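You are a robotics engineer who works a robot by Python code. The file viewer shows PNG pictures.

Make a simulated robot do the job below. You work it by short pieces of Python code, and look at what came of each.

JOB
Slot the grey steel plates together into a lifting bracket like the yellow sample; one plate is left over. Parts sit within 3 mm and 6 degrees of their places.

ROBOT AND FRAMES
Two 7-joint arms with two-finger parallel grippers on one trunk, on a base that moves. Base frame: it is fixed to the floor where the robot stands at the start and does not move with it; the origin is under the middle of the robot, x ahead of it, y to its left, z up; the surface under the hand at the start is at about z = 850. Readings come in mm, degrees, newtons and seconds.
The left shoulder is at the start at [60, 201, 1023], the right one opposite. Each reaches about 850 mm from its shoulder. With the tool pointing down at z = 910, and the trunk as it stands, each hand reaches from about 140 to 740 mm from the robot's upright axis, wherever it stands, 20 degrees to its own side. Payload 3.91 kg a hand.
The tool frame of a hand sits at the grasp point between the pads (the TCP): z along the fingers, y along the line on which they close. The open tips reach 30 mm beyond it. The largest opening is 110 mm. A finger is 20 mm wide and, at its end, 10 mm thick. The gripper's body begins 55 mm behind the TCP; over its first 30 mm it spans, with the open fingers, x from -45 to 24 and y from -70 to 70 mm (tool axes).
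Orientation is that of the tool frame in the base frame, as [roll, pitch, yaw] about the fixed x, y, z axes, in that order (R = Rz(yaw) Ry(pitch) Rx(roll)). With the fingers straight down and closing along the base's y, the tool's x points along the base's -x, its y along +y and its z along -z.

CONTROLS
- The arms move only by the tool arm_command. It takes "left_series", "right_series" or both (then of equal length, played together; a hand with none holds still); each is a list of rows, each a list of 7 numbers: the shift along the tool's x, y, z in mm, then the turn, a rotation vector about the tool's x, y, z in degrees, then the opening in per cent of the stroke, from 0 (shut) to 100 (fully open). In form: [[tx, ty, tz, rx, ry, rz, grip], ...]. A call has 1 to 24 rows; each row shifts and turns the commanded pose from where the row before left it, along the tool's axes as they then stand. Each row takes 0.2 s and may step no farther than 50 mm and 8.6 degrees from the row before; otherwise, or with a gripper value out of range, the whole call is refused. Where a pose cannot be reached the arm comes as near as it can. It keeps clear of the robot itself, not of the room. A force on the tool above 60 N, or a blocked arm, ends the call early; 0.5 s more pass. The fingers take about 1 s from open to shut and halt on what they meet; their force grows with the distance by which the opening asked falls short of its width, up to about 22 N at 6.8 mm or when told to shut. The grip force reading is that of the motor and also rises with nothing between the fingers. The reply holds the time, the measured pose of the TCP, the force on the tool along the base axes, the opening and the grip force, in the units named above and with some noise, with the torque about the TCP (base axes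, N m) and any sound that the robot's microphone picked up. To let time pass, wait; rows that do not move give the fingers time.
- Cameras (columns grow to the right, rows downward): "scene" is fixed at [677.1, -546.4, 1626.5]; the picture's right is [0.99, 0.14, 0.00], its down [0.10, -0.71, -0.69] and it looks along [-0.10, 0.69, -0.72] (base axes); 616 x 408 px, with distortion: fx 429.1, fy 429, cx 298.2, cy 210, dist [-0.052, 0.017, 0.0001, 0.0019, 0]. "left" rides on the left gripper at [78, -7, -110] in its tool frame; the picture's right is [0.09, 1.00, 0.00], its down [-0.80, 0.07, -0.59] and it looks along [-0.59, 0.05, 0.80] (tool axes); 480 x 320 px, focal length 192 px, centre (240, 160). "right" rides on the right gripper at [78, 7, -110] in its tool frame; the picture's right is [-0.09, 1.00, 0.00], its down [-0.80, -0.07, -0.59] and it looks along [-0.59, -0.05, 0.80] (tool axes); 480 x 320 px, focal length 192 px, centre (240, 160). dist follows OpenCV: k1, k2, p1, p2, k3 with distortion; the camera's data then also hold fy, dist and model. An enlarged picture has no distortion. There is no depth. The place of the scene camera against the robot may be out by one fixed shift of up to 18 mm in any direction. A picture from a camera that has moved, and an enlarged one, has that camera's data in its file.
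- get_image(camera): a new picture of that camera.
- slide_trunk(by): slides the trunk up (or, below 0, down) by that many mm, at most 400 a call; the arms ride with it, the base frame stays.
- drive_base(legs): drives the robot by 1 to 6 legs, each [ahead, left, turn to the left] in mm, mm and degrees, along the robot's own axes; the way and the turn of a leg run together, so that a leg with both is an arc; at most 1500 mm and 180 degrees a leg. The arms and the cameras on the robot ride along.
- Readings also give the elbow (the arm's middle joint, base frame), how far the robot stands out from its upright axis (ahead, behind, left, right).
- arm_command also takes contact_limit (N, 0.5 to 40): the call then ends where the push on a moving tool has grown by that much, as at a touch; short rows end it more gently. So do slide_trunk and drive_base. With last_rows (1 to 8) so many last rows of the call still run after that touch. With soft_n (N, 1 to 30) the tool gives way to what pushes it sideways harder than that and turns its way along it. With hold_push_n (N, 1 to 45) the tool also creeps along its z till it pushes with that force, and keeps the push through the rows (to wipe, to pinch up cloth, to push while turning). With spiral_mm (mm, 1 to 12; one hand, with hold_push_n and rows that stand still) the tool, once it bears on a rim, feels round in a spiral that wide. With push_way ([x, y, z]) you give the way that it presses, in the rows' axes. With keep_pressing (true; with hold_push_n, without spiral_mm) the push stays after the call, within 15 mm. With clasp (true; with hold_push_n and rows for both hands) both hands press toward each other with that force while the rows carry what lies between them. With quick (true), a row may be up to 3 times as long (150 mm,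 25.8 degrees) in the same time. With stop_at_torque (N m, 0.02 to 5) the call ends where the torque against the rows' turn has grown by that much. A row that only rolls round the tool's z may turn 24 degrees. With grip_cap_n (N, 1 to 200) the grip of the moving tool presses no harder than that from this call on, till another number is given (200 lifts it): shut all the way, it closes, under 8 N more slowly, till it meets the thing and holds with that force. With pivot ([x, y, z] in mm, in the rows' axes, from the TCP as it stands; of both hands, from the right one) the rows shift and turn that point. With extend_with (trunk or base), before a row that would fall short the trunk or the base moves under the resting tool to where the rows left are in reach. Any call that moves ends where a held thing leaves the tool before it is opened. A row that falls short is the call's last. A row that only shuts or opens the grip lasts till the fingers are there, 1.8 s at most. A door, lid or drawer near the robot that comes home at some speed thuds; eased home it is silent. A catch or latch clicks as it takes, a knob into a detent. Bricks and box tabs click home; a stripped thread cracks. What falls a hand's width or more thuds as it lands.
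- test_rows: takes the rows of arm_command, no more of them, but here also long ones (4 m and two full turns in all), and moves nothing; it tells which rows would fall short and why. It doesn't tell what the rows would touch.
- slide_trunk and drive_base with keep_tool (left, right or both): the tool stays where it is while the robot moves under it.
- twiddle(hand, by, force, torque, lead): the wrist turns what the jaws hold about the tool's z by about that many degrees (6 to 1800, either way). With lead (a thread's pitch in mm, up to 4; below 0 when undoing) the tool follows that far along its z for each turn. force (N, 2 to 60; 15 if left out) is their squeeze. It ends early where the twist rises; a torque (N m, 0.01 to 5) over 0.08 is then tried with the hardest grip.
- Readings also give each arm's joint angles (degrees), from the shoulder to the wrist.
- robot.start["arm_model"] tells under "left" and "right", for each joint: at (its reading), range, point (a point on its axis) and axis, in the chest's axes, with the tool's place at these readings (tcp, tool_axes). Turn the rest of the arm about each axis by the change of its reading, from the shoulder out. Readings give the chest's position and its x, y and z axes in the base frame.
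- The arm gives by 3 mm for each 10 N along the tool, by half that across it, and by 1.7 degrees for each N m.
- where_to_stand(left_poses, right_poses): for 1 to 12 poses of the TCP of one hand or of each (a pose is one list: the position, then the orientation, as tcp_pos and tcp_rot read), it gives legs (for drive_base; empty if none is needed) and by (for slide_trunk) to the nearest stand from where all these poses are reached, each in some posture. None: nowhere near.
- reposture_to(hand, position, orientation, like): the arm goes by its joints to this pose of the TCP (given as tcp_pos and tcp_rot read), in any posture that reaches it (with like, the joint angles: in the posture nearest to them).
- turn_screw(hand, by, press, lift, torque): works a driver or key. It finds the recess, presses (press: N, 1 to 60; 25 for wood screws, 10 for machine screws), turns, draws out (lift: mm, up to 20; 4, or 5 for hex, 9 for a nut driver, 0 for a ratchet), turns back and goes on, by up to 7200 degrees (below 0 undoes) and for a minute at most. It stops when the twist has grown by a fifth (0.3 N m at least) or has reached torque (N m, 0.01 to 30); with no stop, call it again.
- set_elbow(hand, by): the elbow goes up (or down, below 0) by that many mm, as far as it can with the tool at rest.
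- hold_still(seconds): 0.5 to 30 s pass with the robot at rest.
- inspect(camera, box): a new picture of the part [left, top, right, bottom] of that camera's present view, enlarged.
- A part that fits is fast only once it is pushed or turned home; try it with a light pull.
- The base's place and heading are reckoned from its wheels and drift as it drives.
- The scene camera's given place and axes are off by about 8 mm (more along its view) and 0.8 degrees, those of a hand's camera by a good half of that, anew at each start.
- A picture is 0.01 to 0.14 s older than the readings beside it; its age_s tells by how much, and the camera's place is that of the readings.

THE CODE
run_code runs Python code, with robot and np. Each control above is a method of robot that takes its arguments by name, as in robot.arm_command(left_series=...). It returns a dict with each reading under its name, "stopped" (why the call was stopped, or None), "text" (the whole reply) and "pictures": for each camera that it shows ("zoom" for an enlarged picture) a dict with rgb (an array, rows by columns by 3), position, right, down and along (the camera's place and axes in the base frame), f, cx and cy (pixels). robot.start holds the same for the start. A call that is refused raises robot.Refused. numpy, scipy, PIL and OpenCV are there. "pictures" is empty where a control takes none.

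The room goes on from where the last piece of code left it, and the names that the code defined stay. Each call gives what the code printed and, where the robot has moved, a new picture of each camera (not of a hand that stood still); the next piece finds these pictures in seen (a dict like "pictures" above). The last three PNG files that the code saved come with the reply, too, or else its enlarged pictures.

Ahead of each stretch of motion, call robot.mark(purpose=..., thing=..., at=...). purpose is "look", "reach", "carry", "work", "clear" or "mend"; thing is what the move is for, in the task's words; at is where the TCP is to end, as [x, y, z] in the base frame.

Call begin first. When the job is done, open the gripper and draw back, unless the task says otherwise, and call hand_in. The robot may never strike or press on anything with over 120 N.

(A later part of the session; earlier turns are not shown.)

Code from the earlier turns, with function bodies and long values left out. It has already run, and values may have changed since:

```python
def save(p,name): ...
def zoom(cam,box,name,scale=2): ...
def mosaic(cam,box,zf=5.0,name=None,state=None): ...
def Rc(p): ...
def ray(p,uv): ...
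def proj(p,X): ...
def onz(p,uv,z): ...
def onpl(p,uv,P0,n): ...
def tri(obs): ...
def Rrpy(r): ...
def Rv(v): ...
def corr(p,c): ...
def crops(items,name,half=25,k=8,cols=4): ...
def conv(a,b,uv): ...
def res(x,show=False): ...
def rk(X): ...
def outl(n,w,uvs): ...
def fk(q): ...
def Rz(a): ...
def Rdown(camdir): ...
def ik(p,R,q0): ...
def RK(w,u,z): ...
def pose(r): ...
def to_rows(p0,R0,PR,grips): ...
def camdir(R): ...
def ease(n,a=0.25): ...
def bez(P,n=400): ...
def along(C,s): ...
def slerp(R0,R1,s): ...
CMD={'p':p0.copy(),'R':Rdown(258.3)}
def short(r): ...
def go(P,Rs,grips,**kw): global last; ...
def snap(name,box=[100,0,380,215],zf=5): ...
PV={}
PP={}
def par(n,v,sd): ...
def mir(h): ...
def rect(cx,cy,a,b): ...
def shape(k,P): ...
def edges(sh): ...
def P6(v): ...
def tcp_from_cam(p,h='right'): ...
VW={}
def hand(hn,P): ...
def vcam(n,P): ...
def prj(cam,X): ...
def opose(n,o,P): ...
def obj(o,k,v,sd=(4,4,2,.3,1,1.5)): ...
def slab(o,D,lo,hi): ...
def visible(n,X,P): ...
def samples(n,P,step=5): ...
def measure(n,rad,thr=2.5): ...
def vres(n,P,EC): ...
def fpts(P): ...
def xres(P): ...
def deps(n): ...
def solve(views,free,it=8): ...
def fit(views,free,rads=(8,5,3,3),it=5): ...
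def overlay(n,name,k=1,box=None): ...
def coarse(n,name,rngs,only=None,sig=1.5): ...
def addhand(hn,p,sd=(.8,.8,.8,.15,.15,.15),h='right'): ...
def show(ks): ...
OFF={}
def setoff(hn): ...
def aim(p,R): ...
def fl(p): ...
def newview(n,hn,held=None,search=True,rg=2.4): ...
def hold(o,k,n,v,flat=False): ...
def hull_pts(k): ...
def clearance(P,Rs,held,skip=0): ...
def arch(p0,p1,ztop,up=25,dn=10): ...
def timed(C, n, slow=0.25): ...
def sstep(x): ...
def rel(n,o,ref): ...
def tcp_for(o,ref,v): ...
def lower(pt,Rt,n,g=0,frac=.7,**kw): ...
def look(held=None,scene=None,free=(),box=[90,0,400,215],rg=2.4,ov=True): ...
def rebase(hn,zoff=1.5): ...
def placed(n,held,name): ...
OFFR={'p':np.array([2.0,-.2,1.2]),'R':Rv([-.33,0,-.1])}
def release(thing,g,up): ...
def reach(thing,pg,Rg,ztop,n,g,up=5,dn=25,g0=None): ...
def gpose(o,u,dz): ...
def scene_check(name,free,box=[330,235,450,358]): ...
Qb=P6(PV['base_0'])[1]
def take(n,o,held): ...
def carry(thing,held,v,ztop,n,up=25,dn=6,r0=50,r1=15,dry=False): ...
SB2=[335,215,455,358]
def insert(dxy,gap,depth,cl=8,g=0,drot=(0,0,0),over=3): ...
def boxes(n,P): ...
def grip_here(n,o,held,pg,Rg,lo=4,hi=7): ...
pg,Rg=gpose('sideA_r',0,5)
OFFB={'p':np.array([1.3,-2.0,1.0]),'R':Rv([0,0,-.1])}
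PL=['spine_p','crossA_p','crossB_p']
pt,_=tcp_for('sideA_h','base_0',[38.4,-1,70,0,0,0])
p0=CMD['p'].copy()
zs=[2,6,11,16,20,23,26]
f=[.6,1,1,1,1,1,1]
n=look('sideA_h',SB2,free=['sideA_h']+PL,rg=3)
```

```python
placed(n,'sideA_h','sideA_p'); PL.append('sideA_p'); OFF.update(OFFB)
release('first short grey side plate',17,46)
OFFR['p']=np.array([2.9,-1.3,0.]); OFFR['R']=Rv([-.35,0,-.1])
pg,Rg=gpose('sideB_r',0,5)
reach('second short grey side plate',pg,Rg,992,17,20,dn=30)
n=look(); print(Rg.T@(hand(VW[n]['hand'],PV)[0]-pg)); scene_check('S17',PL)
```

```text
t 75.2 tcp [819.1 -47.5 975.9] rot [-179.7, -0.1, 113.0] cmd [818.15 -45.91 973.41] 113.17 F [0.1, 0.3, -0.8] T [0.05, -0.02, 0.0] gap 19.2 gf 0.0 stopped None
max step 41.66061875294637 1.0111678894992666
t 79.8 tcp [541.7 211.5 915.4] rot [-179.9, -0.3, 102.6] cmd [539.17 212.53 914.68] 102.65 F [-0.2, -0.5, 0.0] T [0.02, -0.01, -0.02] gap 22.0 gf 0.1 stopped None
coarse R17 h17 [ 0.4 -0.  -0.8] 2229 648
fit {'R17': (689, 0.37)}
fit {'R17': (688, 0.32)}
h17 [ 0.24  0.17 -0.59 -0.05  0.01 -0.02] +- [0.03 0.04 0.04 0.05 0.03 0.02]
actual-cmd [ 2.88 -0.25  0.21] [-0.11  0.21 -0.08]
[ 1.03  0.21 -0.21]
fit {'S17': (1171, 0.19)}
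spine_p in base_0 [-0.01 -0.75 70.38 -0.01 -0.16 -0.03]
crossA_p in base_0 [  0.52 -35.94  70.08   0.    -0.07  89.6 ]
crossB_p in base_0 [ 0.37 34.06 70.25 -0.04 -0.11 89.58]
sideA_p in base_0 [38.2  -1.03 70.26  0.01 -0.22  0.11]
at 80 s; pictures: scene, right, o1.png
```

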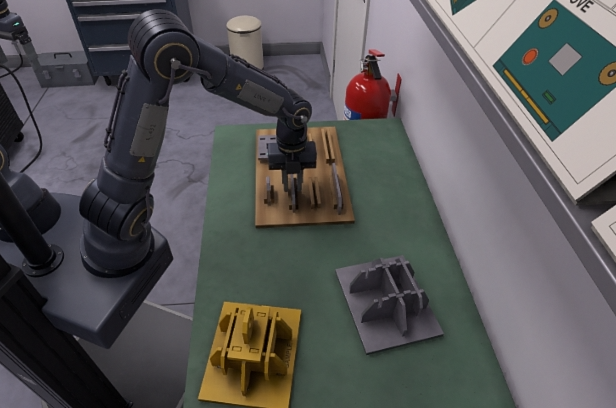

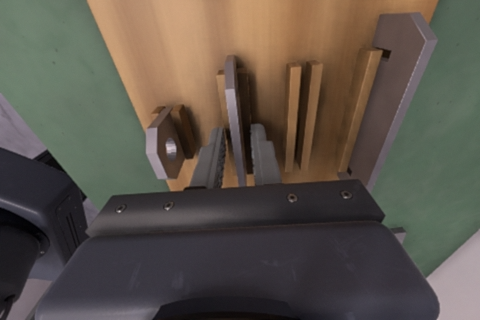

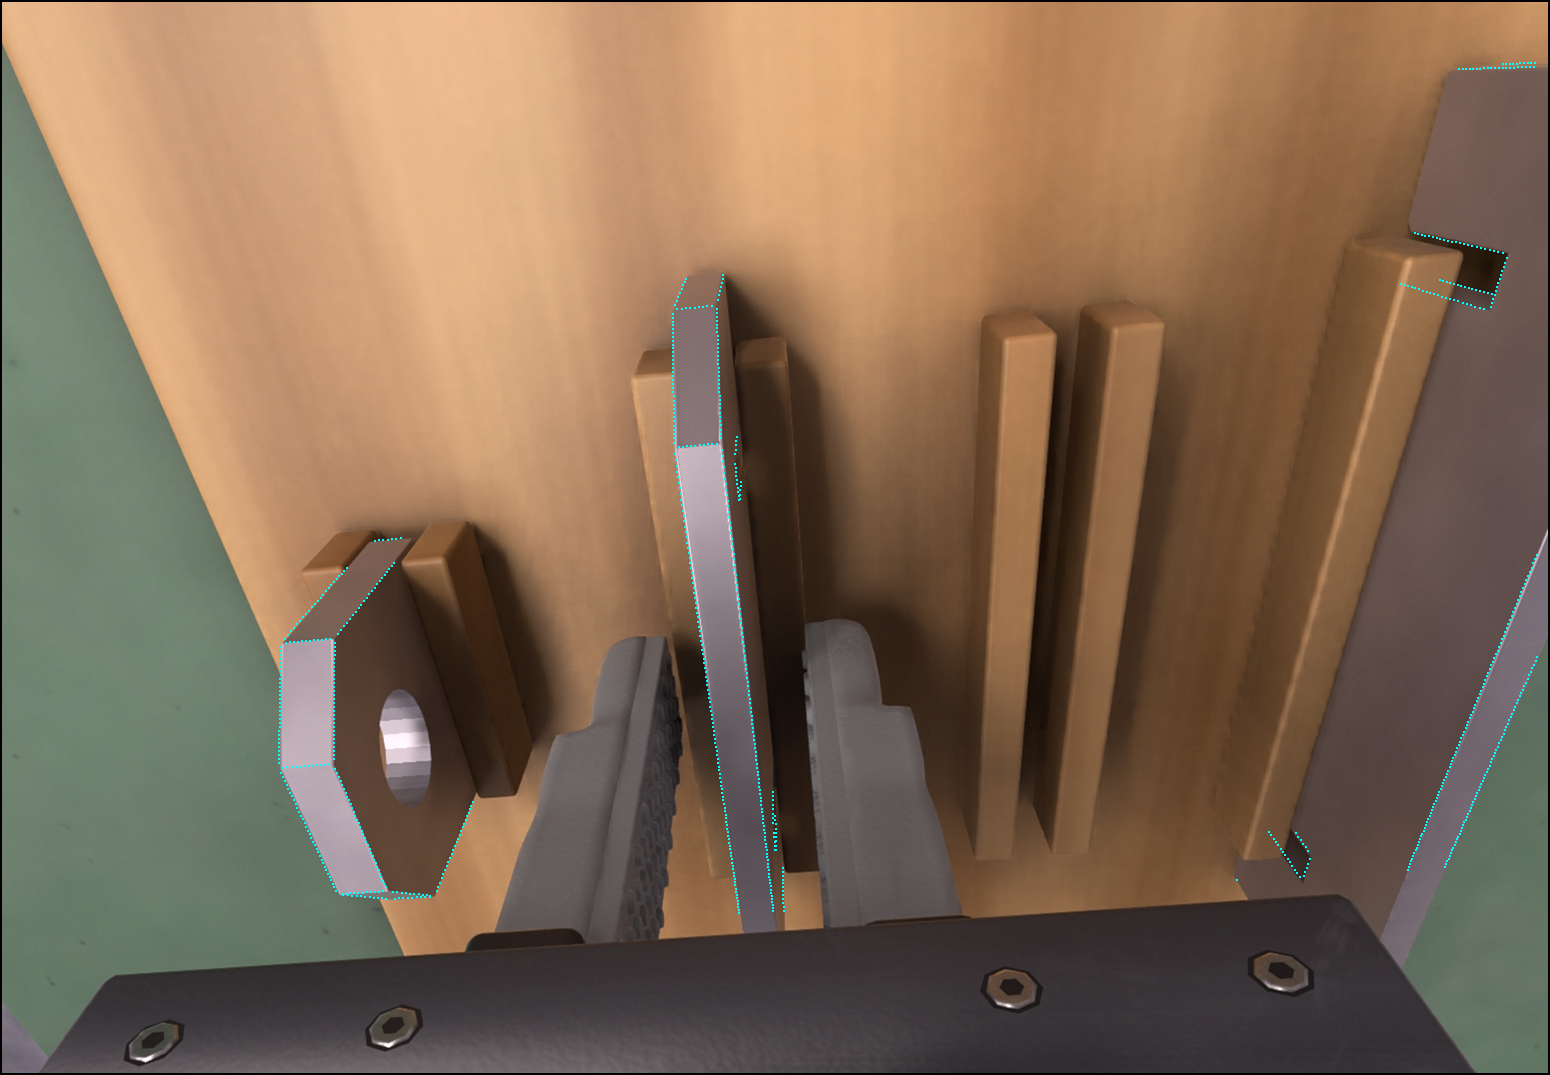

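```python
grip_here(n,'sideB_r','sideB_h',pg,Rg)
OFFB={'p':np.array([1.6,-1.2,.7]),'R':Rv([-.1,0.05,-.25])}
PV['sideB_h'][5]=0; PP['sideB_h'][0][5]=0
carry('second short grey side plate to the cross plates','sideB_h',[-37.8,-.4,127.5,0,0,0],1005,17)
n=look('sideB_h',SB2,free=['sideB_h']+PL,rg=3); [rel(n,o,'base_0') for o in ['sideB_h']+PL]; overlay('S'+n[1:],'o2.png',1)
```

```text
sideB_h [-0.18 -1.05 -5.2  -0.3  -0.15  0.13]
t 80.8 tcp [541.5 211.  915.9] rot [-179.9, -0.3, 102.6] cmd [539.17 212.53 914.68] 102.65 F [1.0, 0.6, 0.4] T [0.06, 0.0, -0.01] gap 5.8 gf 21.4 stopped None
clearance {'lug_r': np.float64(51.5), 'spine_p': np.float64(32.4), 'crossA_p': np.float64(1.1), 'crossB_p': np.float64(1.0)}
max step 40.75097820168264 1.0805403020179682
t 85.4 tcp [749.5 -74.  990.2] rot [-179.8, -0.3, 112.9] cmd [747.41 -73.19 989.35] 113.1 F [-0.7, 0.2, -2.8] T [0.01, -0.01, 0.01] gap 5.8 gf 21.8 stopped None
coarse R18 h18 [ 0.   0.5 -1. ] 5168 1351
fit {'R18': (1726, 0.33)}
fit {'R18': (1742, 0.23), 'S18': (1029, 0.19)}
h18 [-0.09  0.72  0.03  0.09  0.13 -0.04] +- [0.07 0.16 0.12 0.06 0.04 0.03]
sideB_h [-0.11 -0.42 -5.36 -0.28 -0.15  0.09] +- [0.04 0.07 0.2  0.1  0.06 0.05]
spine_p [784.34 -60.92 927.73   0.21  -0.04  22.88] +- [0.06 0.1  0.18 0.1  0.07 0.04]
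crossA_p [798.33 -93.29 927.46  -0.02  -0.01 112.42] +- [0.05 0.08 0.11 0.07 0.08 0.05]
crossB_p [771.03 -28.84 927.75  -0.04  -0.09 112.42] +- [0.05 0.1  0.14 0.06 0.08 0.04]
sideA_p [819.6  -46.46 927.65   0.16  -0.21  23.06] +- [0.07 0.12 0.18 0.16 0.09 0.06]
actual-cmd [ 1.92 -0.61  1.24] [-0.09  0.3  -0.22]
sideB_h in base_0 [-37.22   0.66 127.88   0.13   0.23   0.11]
spine_p in base_0 [ 0.15 -0.72 70.37  0.17 -0.01  0.04]
crossA_p in base_0 [  0.47 -35.99  70.12   0.01   0.03  89.58]
crossB_p in base_0 [ 0.33 34.02 70.37 -0.01 -0.05 89.57]
sideA_p in base_0 [38.26 -1.09 70.27  0.12 -0.18  0.21]
at 85 s; pictures: scene, right, o1.png, o2.png
```

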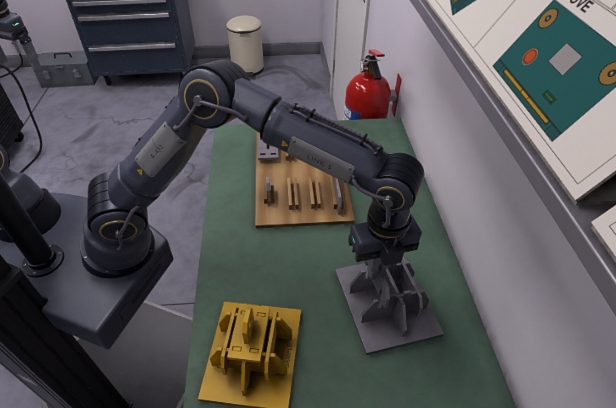

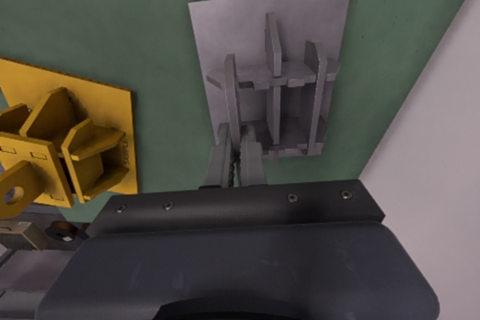

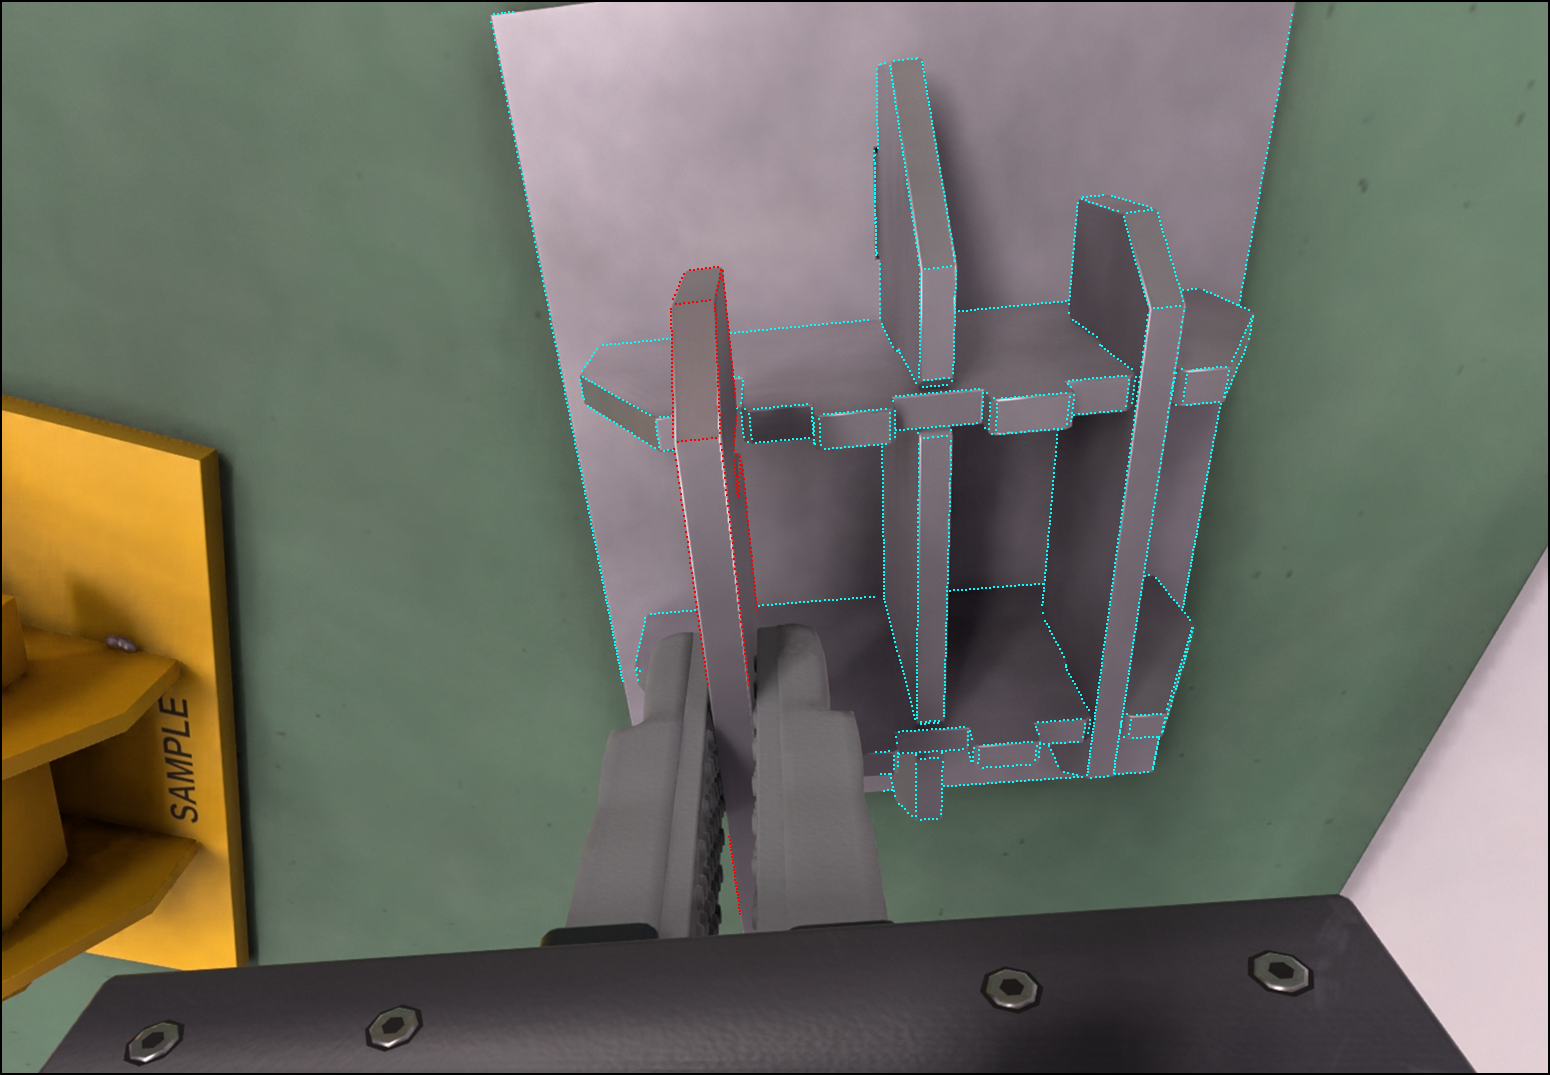

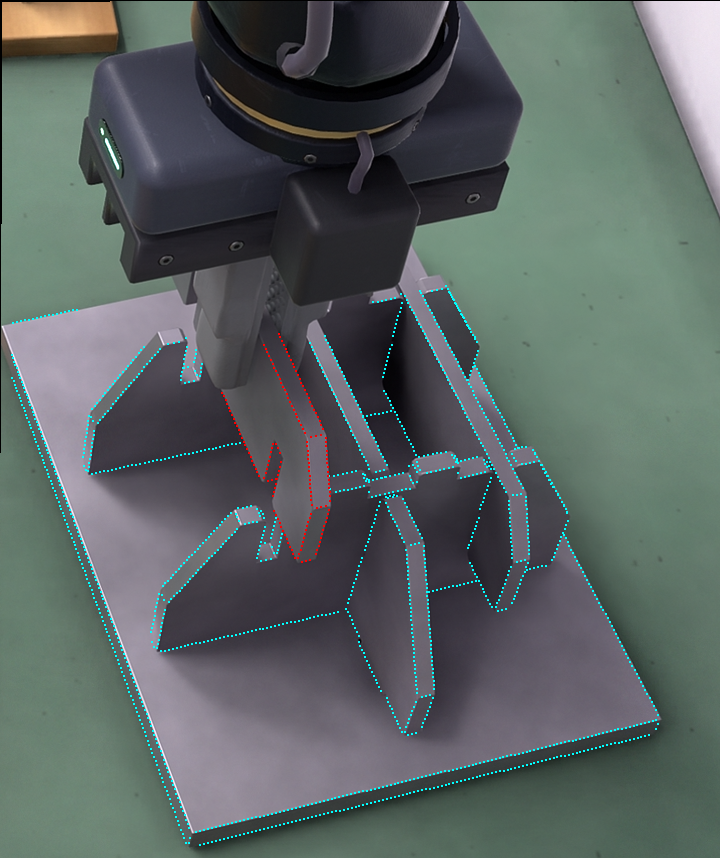

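```python
pt,_=tcp_for('sideB_h','base_0',[-37.6,-.7,70,0,0,0])
robot.mark(purpose='carry',thing='second short grey side plate into the cross plate slots',at=fl(pt))
r=insert([-.45,-1.0],7.6,50,cl=10,over=2.5)
n=look('sideB_h',SB2,free=['sideB_h']+PL,rg=3); [rel(n,o,'base_0') for o in ['sideB_h']+PL]; overlay('S'+n[1:],'o2.png',1)
```

```text
t 88.6 tcp [748.2 -75.6 932.8] rot [-179.9, -0.2, 112.8] cmd [747.4  -74.24 929.25] 113.1 F [2.3, -0.5, 4.2] T [0.04, -0.03, 0.05] gap 5.8 gf 22.1 stopped None
coarse R19 h19 [0.5 0.  1. ] 4370 1055
fit {'R19': (1873, 0.29)}
fit {'R19': (1858, 0.23), 'S19': (781, 0.2)}
h19 [0.52 0.27 1.28 0.04 0.01 0.03] +- [0.08 0.12 0.13 0.08 0.06 0.05]
sideB_h [-0.17 -0.51 -5.84 -0.2  -0.14  0.03] +- [0.04 0.06 0.21 0.13 0.06 0.05]
spine_p [784.31 -60.88 927.72   0.14  -0.07  22.88] +- [0.08 0.11 0.19 0.1  0.07 0.06]
crossA_p [798.17 -93.28 927.69  -0.06   0.05 112.42] +- [0.06 0.13 0.2  0.1  0.12 0.07]
crossB_p [770.91 -28.62 927.84  -0.04   0.14 112.42] +- [0.1  0.12 0.13 0.07 0.1  0.06]
sideA_p [819.47 -46.31 927.74   0.06  -0.28  23.04] +- [0.1  0.14 0.22 0.13 0.08 0.07]
actual-cmd [ 1.6  -0.77  4.21] [-0.14 -0.03 -0.23]
sideB_h in base_0 [-38.06  -0.46  70.28   0.03  -0.05   0.05]
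spine_p in base_0 [ 0.13 -0.67 70.36  0.1  -0.04  0.04]
crossA_p in base_0 [  0.32 -35.91  70.35  -0.03   0.09  89.58]
crossB_p in base_0 [ 0.31 34.26 70.46 -0.01  0.18 89.58]
sideA_p in base_0 [38.2  -0.9  70.36  0.03 -0.25  0.19]
at 89 s; pictures: scene, right, o1.png, o2.png
```

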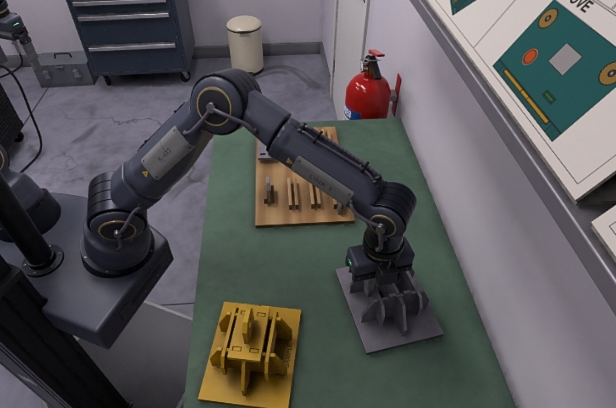

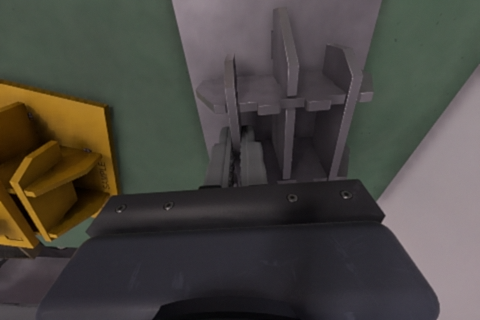

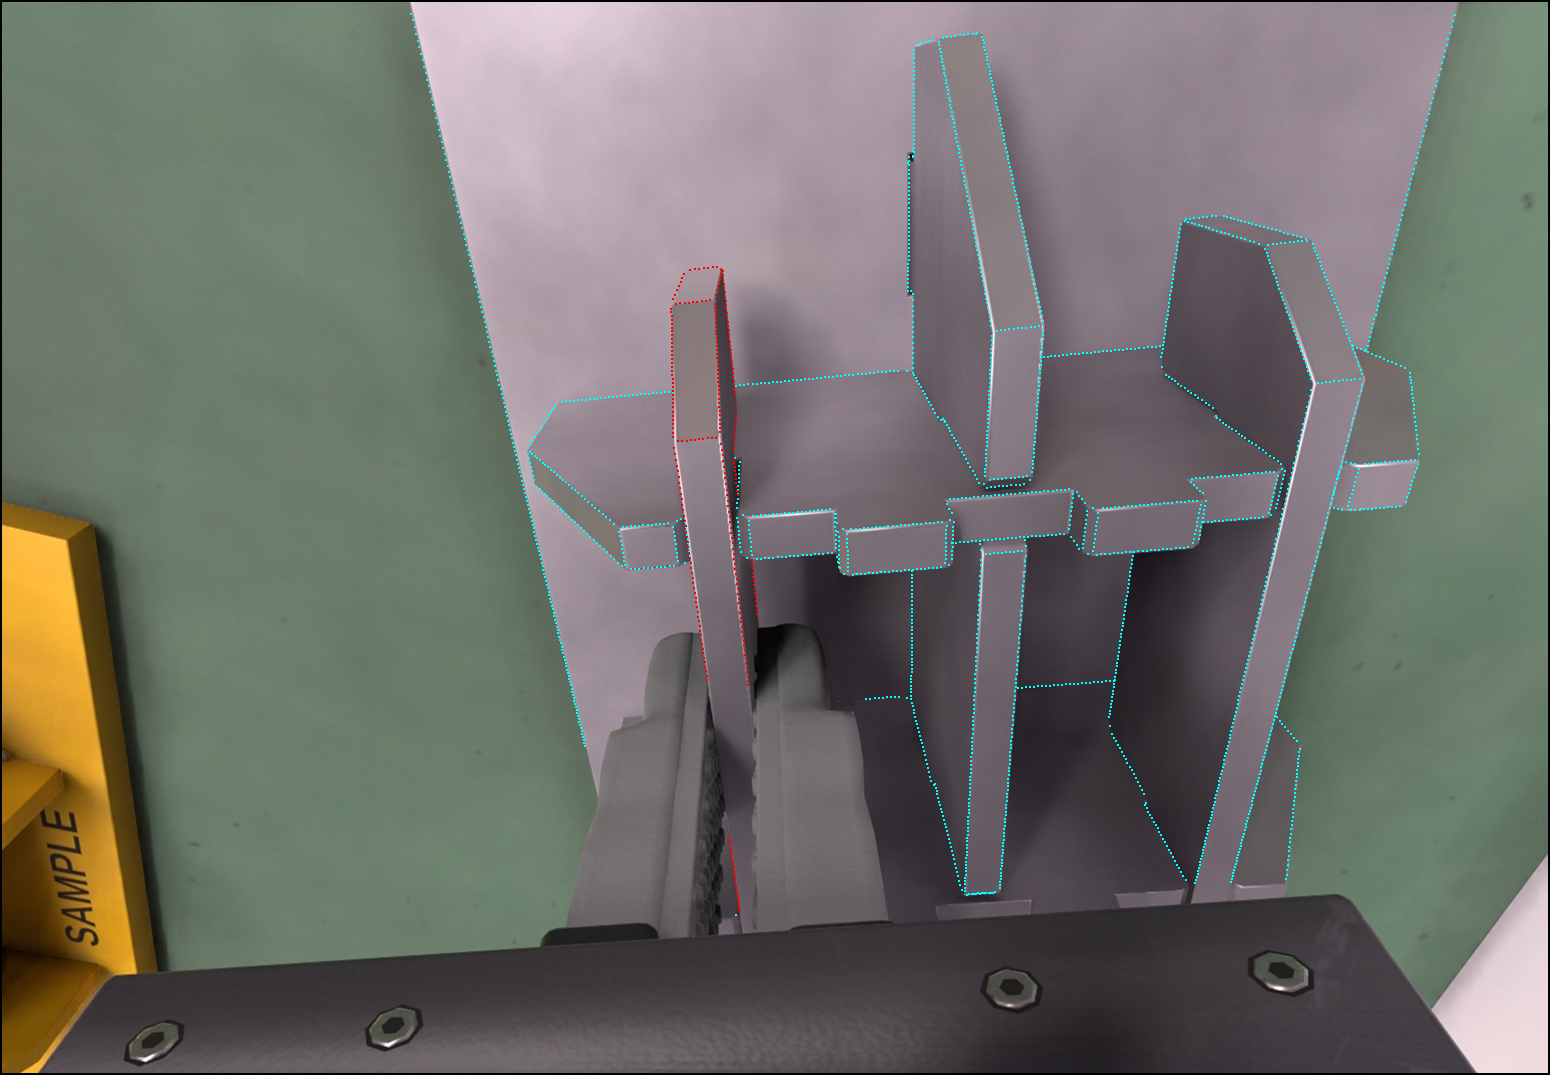

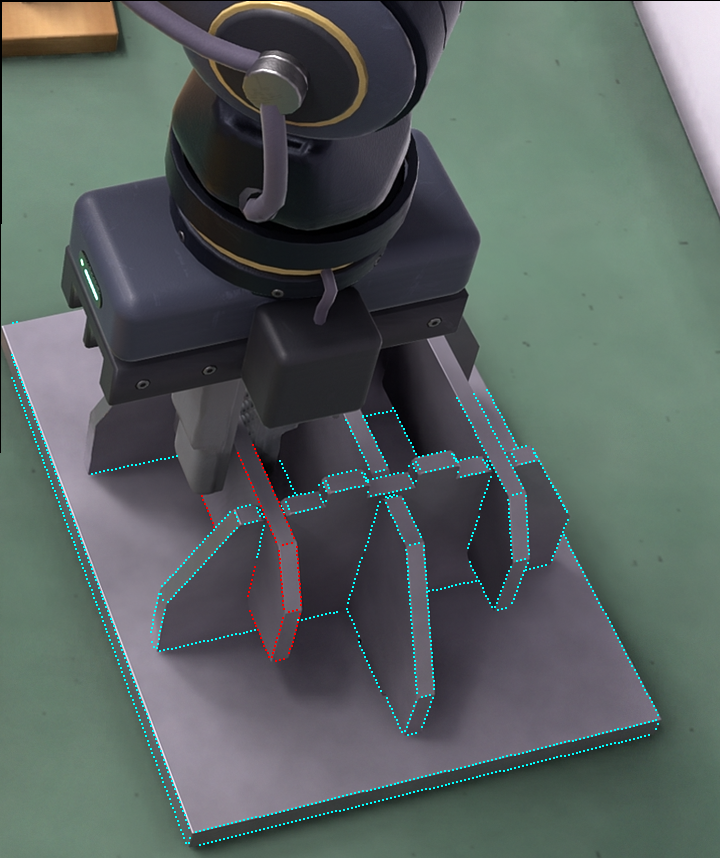

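```python
placed(n,'sideB_h','sideB_p'); PL.append('sideB_p'); OFF.update(OFFB)
release('second short grey side plate',17,45)
OFFR['p']=np.array([2.6,-.8,-.2]); OFFR['R']=Rv([-.25,.15,-.1])
pg,Rg=gpose('cap_r',0,24)
reach('grey cap plate',pg+[0,0,12],Rg,985,22,60,dn=12)
n=look(rg=3); print(Rg.T@(hand(VW[n]['hand'],PV)[0]-pg)); scene_check('S20',PL)
```

```text
t 91.3 tcp [750.3 -76.7 975. ] rot [-179.8, -0.3, 112.9] cmd [747.4  -74.24 974.25] 113.1 F [0.0, -0.1, 0.0] T [0.02, -0.03, 0.01] gap 18.9 gf 0.0 stopped None
max step 43.53734207019931 0.7256654460693545
t 96.6 tcp [440.3 384.7 911.6] rot [-180.0, -0.1, 102.9] cmd [439.66 384.64 911.96] 102.65 F [-0.2, -0.2, -0.1] T [-0.02, -0.03, 0.0] gap 64.4 gf 0.0 stopped None
coarse R20 h20 [0.5 0.5 1. ] 2580 686
fit {'R20': (746, 0.28)}
fit {'R20': (744, 0.25)}
h20 [ 0.7   0.39  0.94  0.   -0.05 -0.06] +- [0.08 0.05 0.12 0.09 0.11 0.04]
actual-cmd [1.27 0.39 0.37] [-0.15  0.09  0.14]
[  1.45  -1.04 -12.57]
fit {'S20': (1302, 0.2)}
spine_p in base_0 [-0.05 -0.76 70.46  0.03 -0.17 -0.01]
crossA_p in base_0 [  0.49 -35.91  70.05   0.02  -0.06  89.61]
crossB_p in base_0 [ 0.35 34.04 70.27 -0.01 -0.06 89.6 ]
sideA_p in base_0 [38.18 -1.05 70.27  0.01 -0.21  0.09]
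sideB_p in base_0 [-38.09  -0.51  70.29  -0.04  -0.23  -0.01]
at 97 s; pictures: scene, right, o1.png
```

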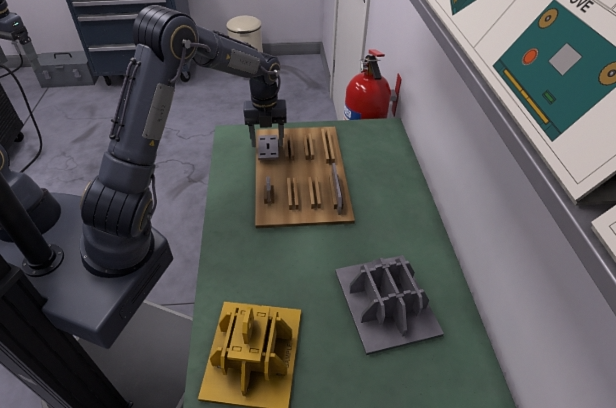

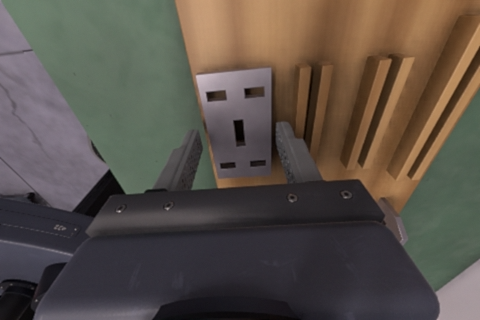

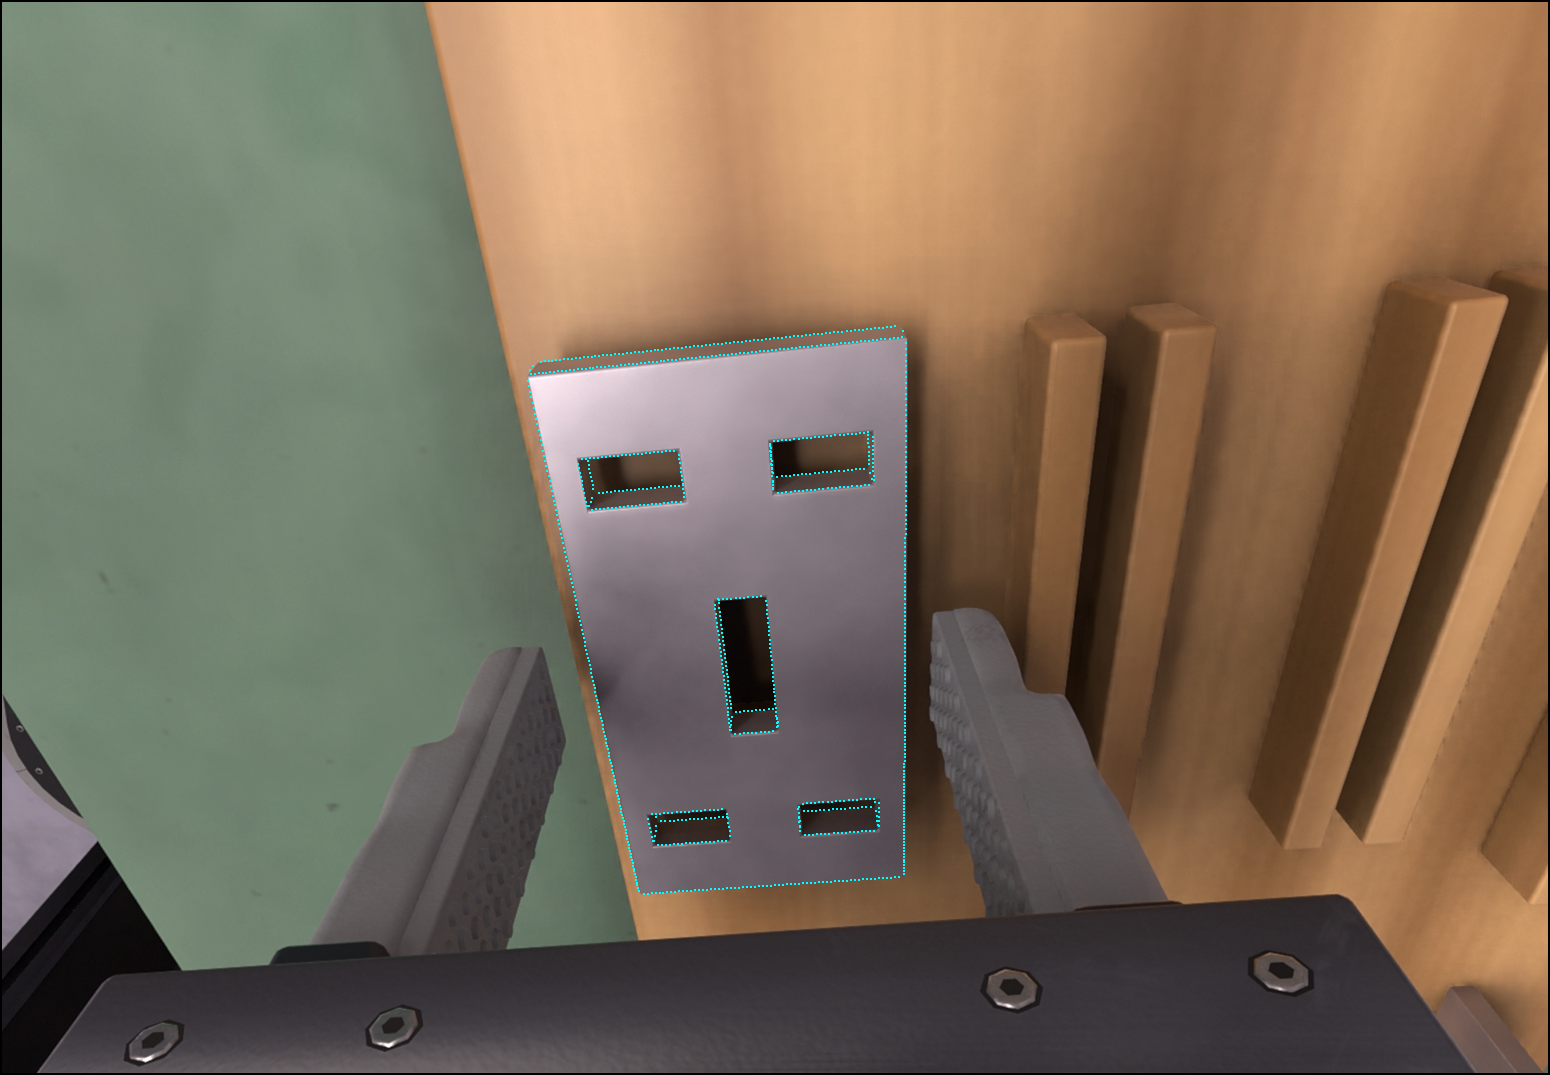

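```python
pg,Rg=gpose('cap_r',0,23.7)
pc,Rc_=aim(pg,Rg); p0=CMD['p'].copy(); pc[:2]=p0[:2]+(pc-p0)[:2]*.85
P=[p0+(pc-p0)*[a,a,b] for a,b in[(.5,.25),(1,.7),(1,1),(1,1)]]
robot.mark(purpose='reach',thing='grey cap plate',at=fl(pg))
r=go(P,slerp(CMD['R'],Rc_,[.4,.8,.8,.8]),[60,60,60,0])
n=look(rg=2.4); print(Rg.T@(hand(VW[n]['hand'],PV)[0]-pg))
```

```text
t 98.8 tcp [442.4 382.7 899.6] rot [-179.9, -0.1, 102.5] cmd [440.8  383.64 899.09] 102.46 F [-0.4, 0.3, 2.0] T [-0.08, 0.1, -0.04] gap 55.8 gf 22.1 stopped None
coarse R21 h21 [0.4 0.4 0.8] 2520 762
fit {'R21': (693, 0.3)}
fit {'R21': (690, 0.27)}
h21 [ 0.32  0.5   0.55 -0.04 -0.04 -0.02] +- [0.06 0.04 0.1  0.08 0.11 0.04]
actual-cmd [ 1.84 -0.52  0.83] [-0.2   0.17 -0.1 ]
[-0.8   0.21 -0.46]
at 99 s; pictures: scene, right, o1.png
```

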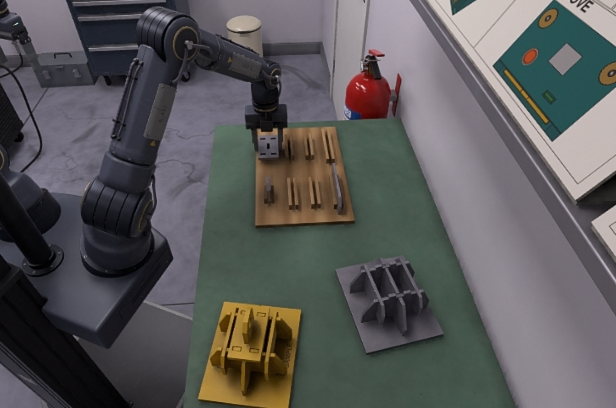

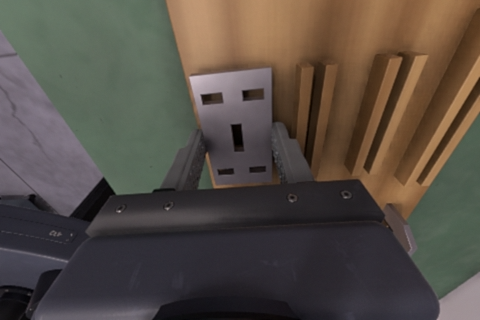

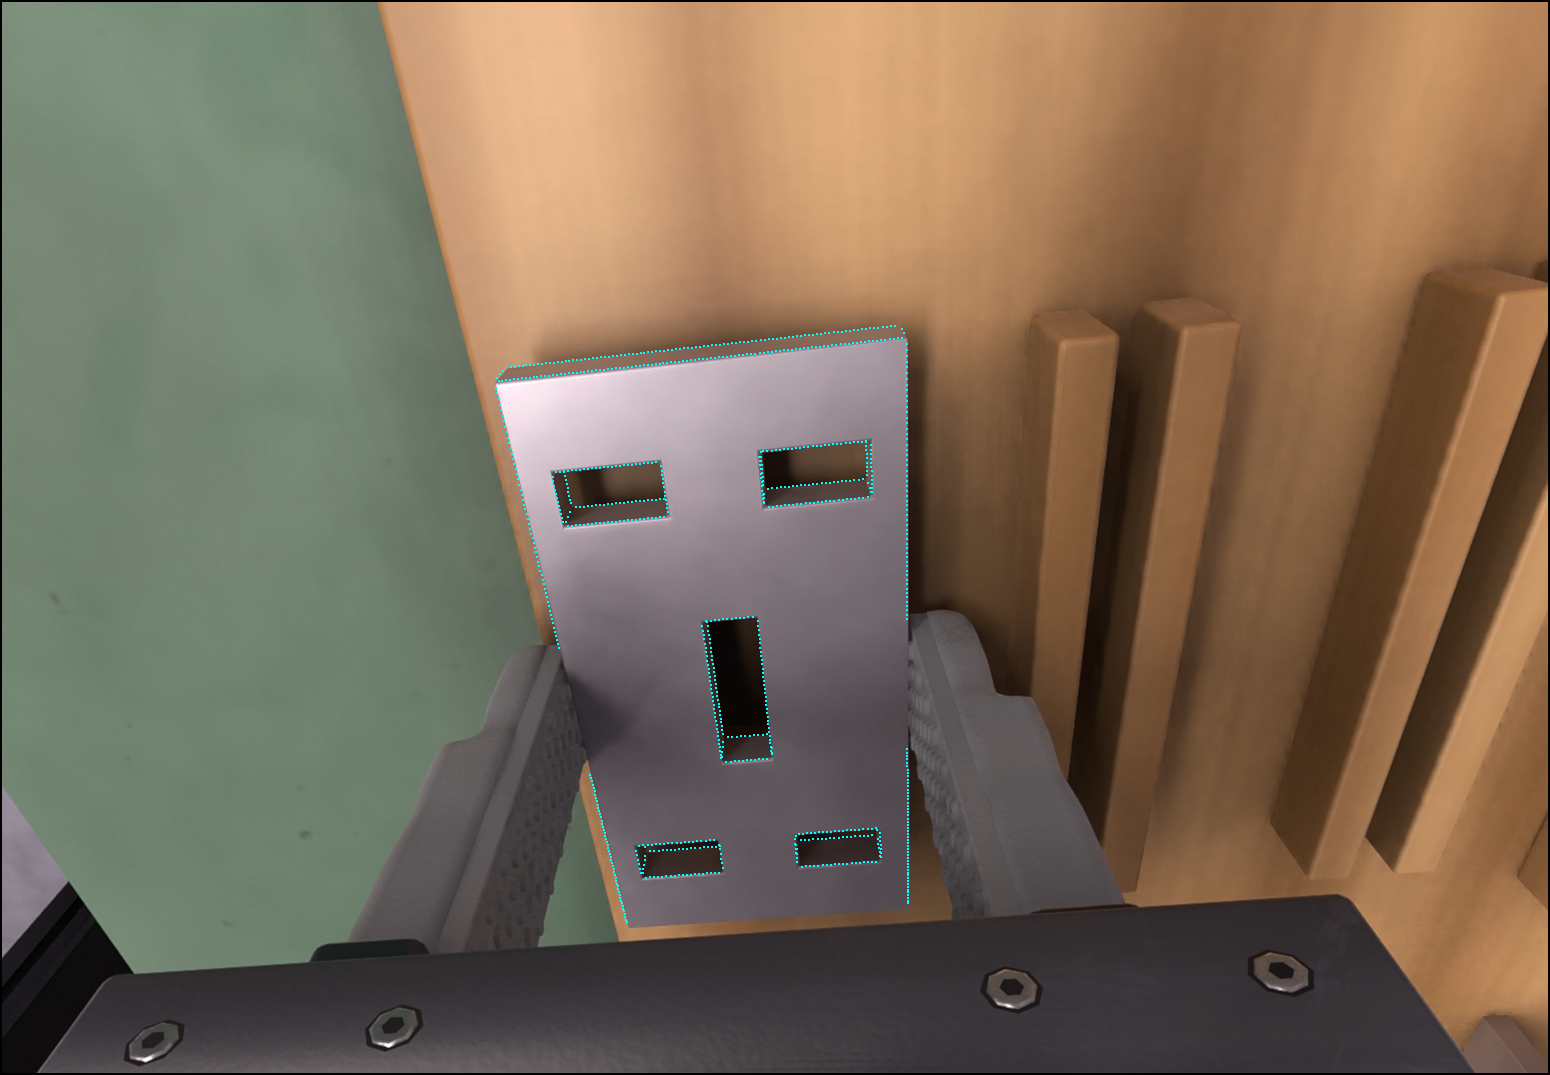

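```python
take(n,'cap_r','cap_h'); PV['cap_h'][5]=0; par('cap_h',PV['cap_h'],(.2,1,1,2,.5,.2))
OFFB={'p':np.array([1.7,-1.0,.8]),'R':Rv([-.1,0.15,-.25])}
carry('grey cap plate to the four tabs','cap_h',[.4,-.9,92.7,0,0,0],988,24,up=15)
n=look('cap_h',SB2,free=['cap_h'],rg=3); [rel(n,o,'base_0') for o in ['cap_h']]; overlay('S'+n[1:],'o2.png',1)
```

```text
cap_h [ -0.18   0.8  -24.16   0.05  -0.15   0.13]
clearance {'lug_r': np.float64(43.7), 'spare_r': np.float64(47.6), 'spine_p': np.float64(14.3), 'crossA_p': np.float64(7.1), 'crossB_p': np.float64(6.9), 'sideA_p': np.float64(16.0), 'sideB_p': np.float64(16.3)}
max step 42.30509136630998 0.7794408148830938
t 104.5 tcp [783.7 -60.2 974.2] rot [-179.8, -0.1, 112.7] cmd [783.46 -60.65 973.42] 113.1 F [0.3, 0.1, -3.8] T [-0.04, 0.0, 0.03] gap 55.8 gf 22.1 stopped None
coarse R22 h22 [ 0.  -0.5  0. ] 3845 1092
fit {'R22': (1684, 0.36)}
fit {'R22': (1598, 0.31), 'S22': (1104, 0.19)}
h22 [ 0.12 -0.43  0.3   0.02  0.   -0.02] +- [0.04 0.04 0.06 0.03 0.03 0.02]
cap_h [ -0.17   0.89 -24.     0.09  -0.17   0.22] +- [0.02 0.03 0.08 0.09 0.14 0.04]
actual-cmd [ 0.87 -0.68  1.09] [ 0.06  0.26 -0.44]
cap_h in base_0 [-0.24 -0.12 93.15  0.23  0.02  0.03]
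at 105 s; pictures: scene, right, o1.png, o2.png
```

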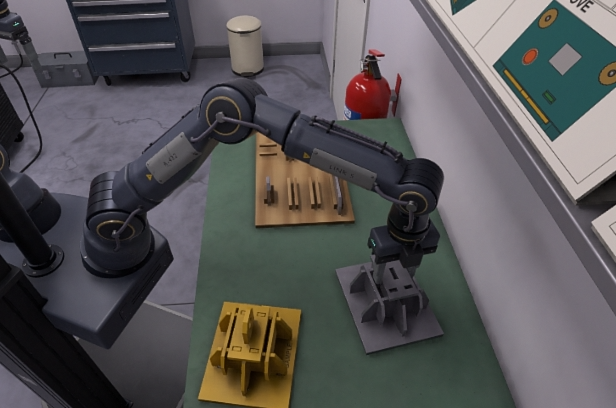

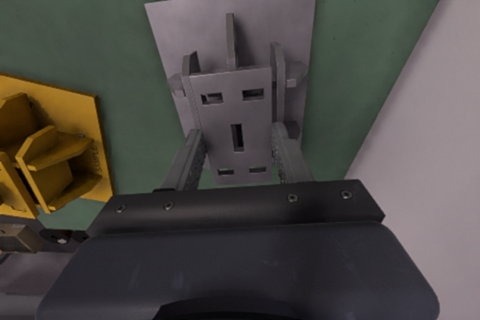

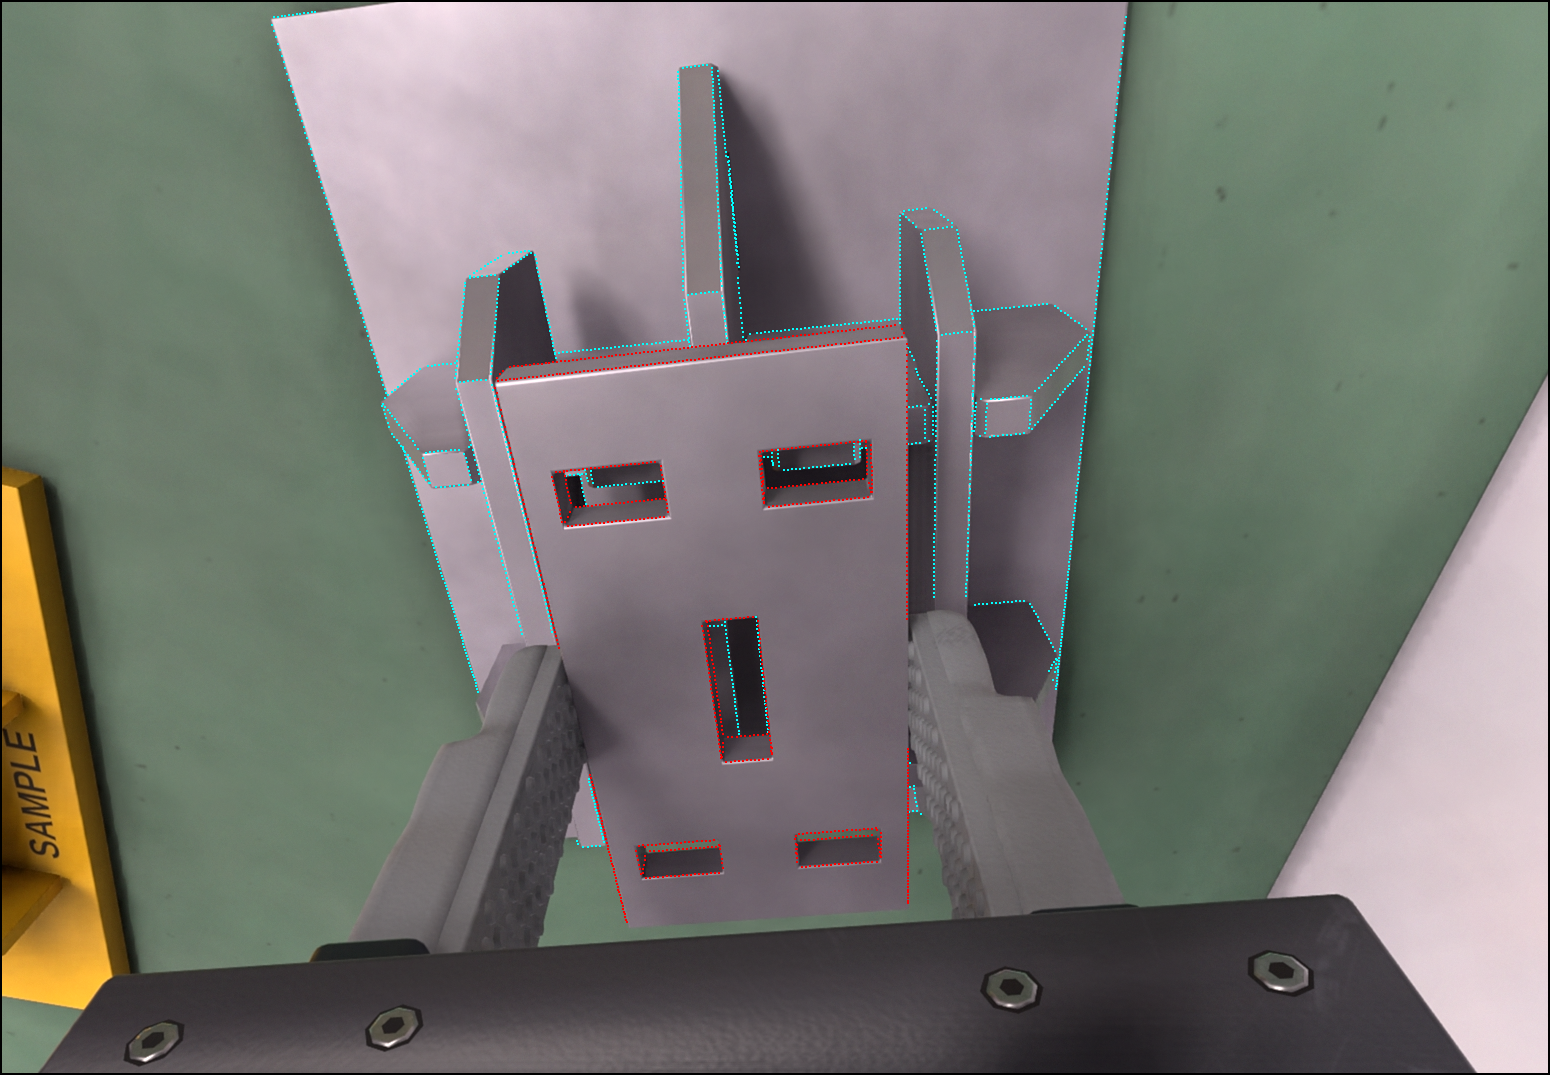

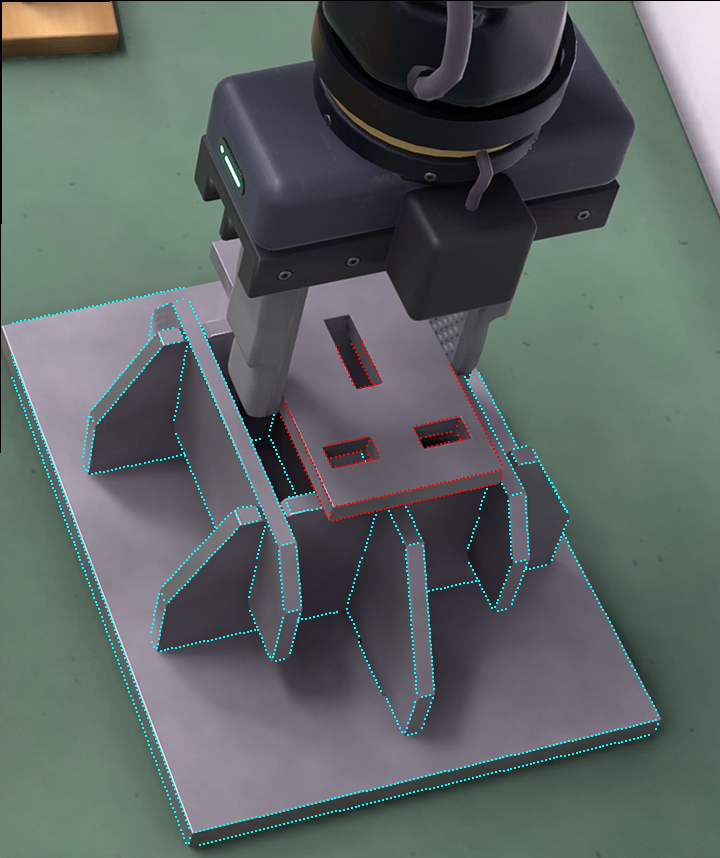

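```python
pt,_=tcp_for('cap_h','base_0',[.3,-.8,78.2,0,0,0])
robot.mark(purpose='carry',thing='grey cap plate onto the four tabs',at=fl(pt))
r=insert([.4,-.5],7.4,7.5,cl=7,over=1.3)
n=look('cap_h',SB2,free=['cap_h'],rg=3); [rel(n,o,'base_0') for o in ['cap_h']]; overlay('S'+n[1:],'o2.png',1)
```

```text
t 106.2 tcp [785.3 -62.  959.2] rot [179.9, 0.0, 112.9] cmd [784.03 -60.94 957.22] 113.1 F [0.4, -1.0, 2.7] T [-0.06, -0.04, -0.16] gap 55.8 gf 21.9 stopped None
coarse R23 h23 [-0.5 -0.5  1. ] 5016 1572
fit {'R23': (1723, 0.38)}
fit {'R23': (1732, 0.34), 'S23': (1039, 0.21)}
h23 [-0.37 -0.61  0.52 -0.01  0.03 -0.1 ] +- [0.02 0.03 0.05 0.03 0.03 0.02]
cap_h [ -0.19   0.98 -23.91   0.34  -0.15   0.18] +- [0.02 0.04 0.08 0.1  0.16 0.04]
actual-cmd [ 1.52 -1.22  2.38] [-0.02  0.05 -0.26]
cap_h in base_0 [ 0.59 -1.33 78.33  0.33 -0.13  0.17]
at 106 s; pictures: scene, right, o1.png, o2.png
```

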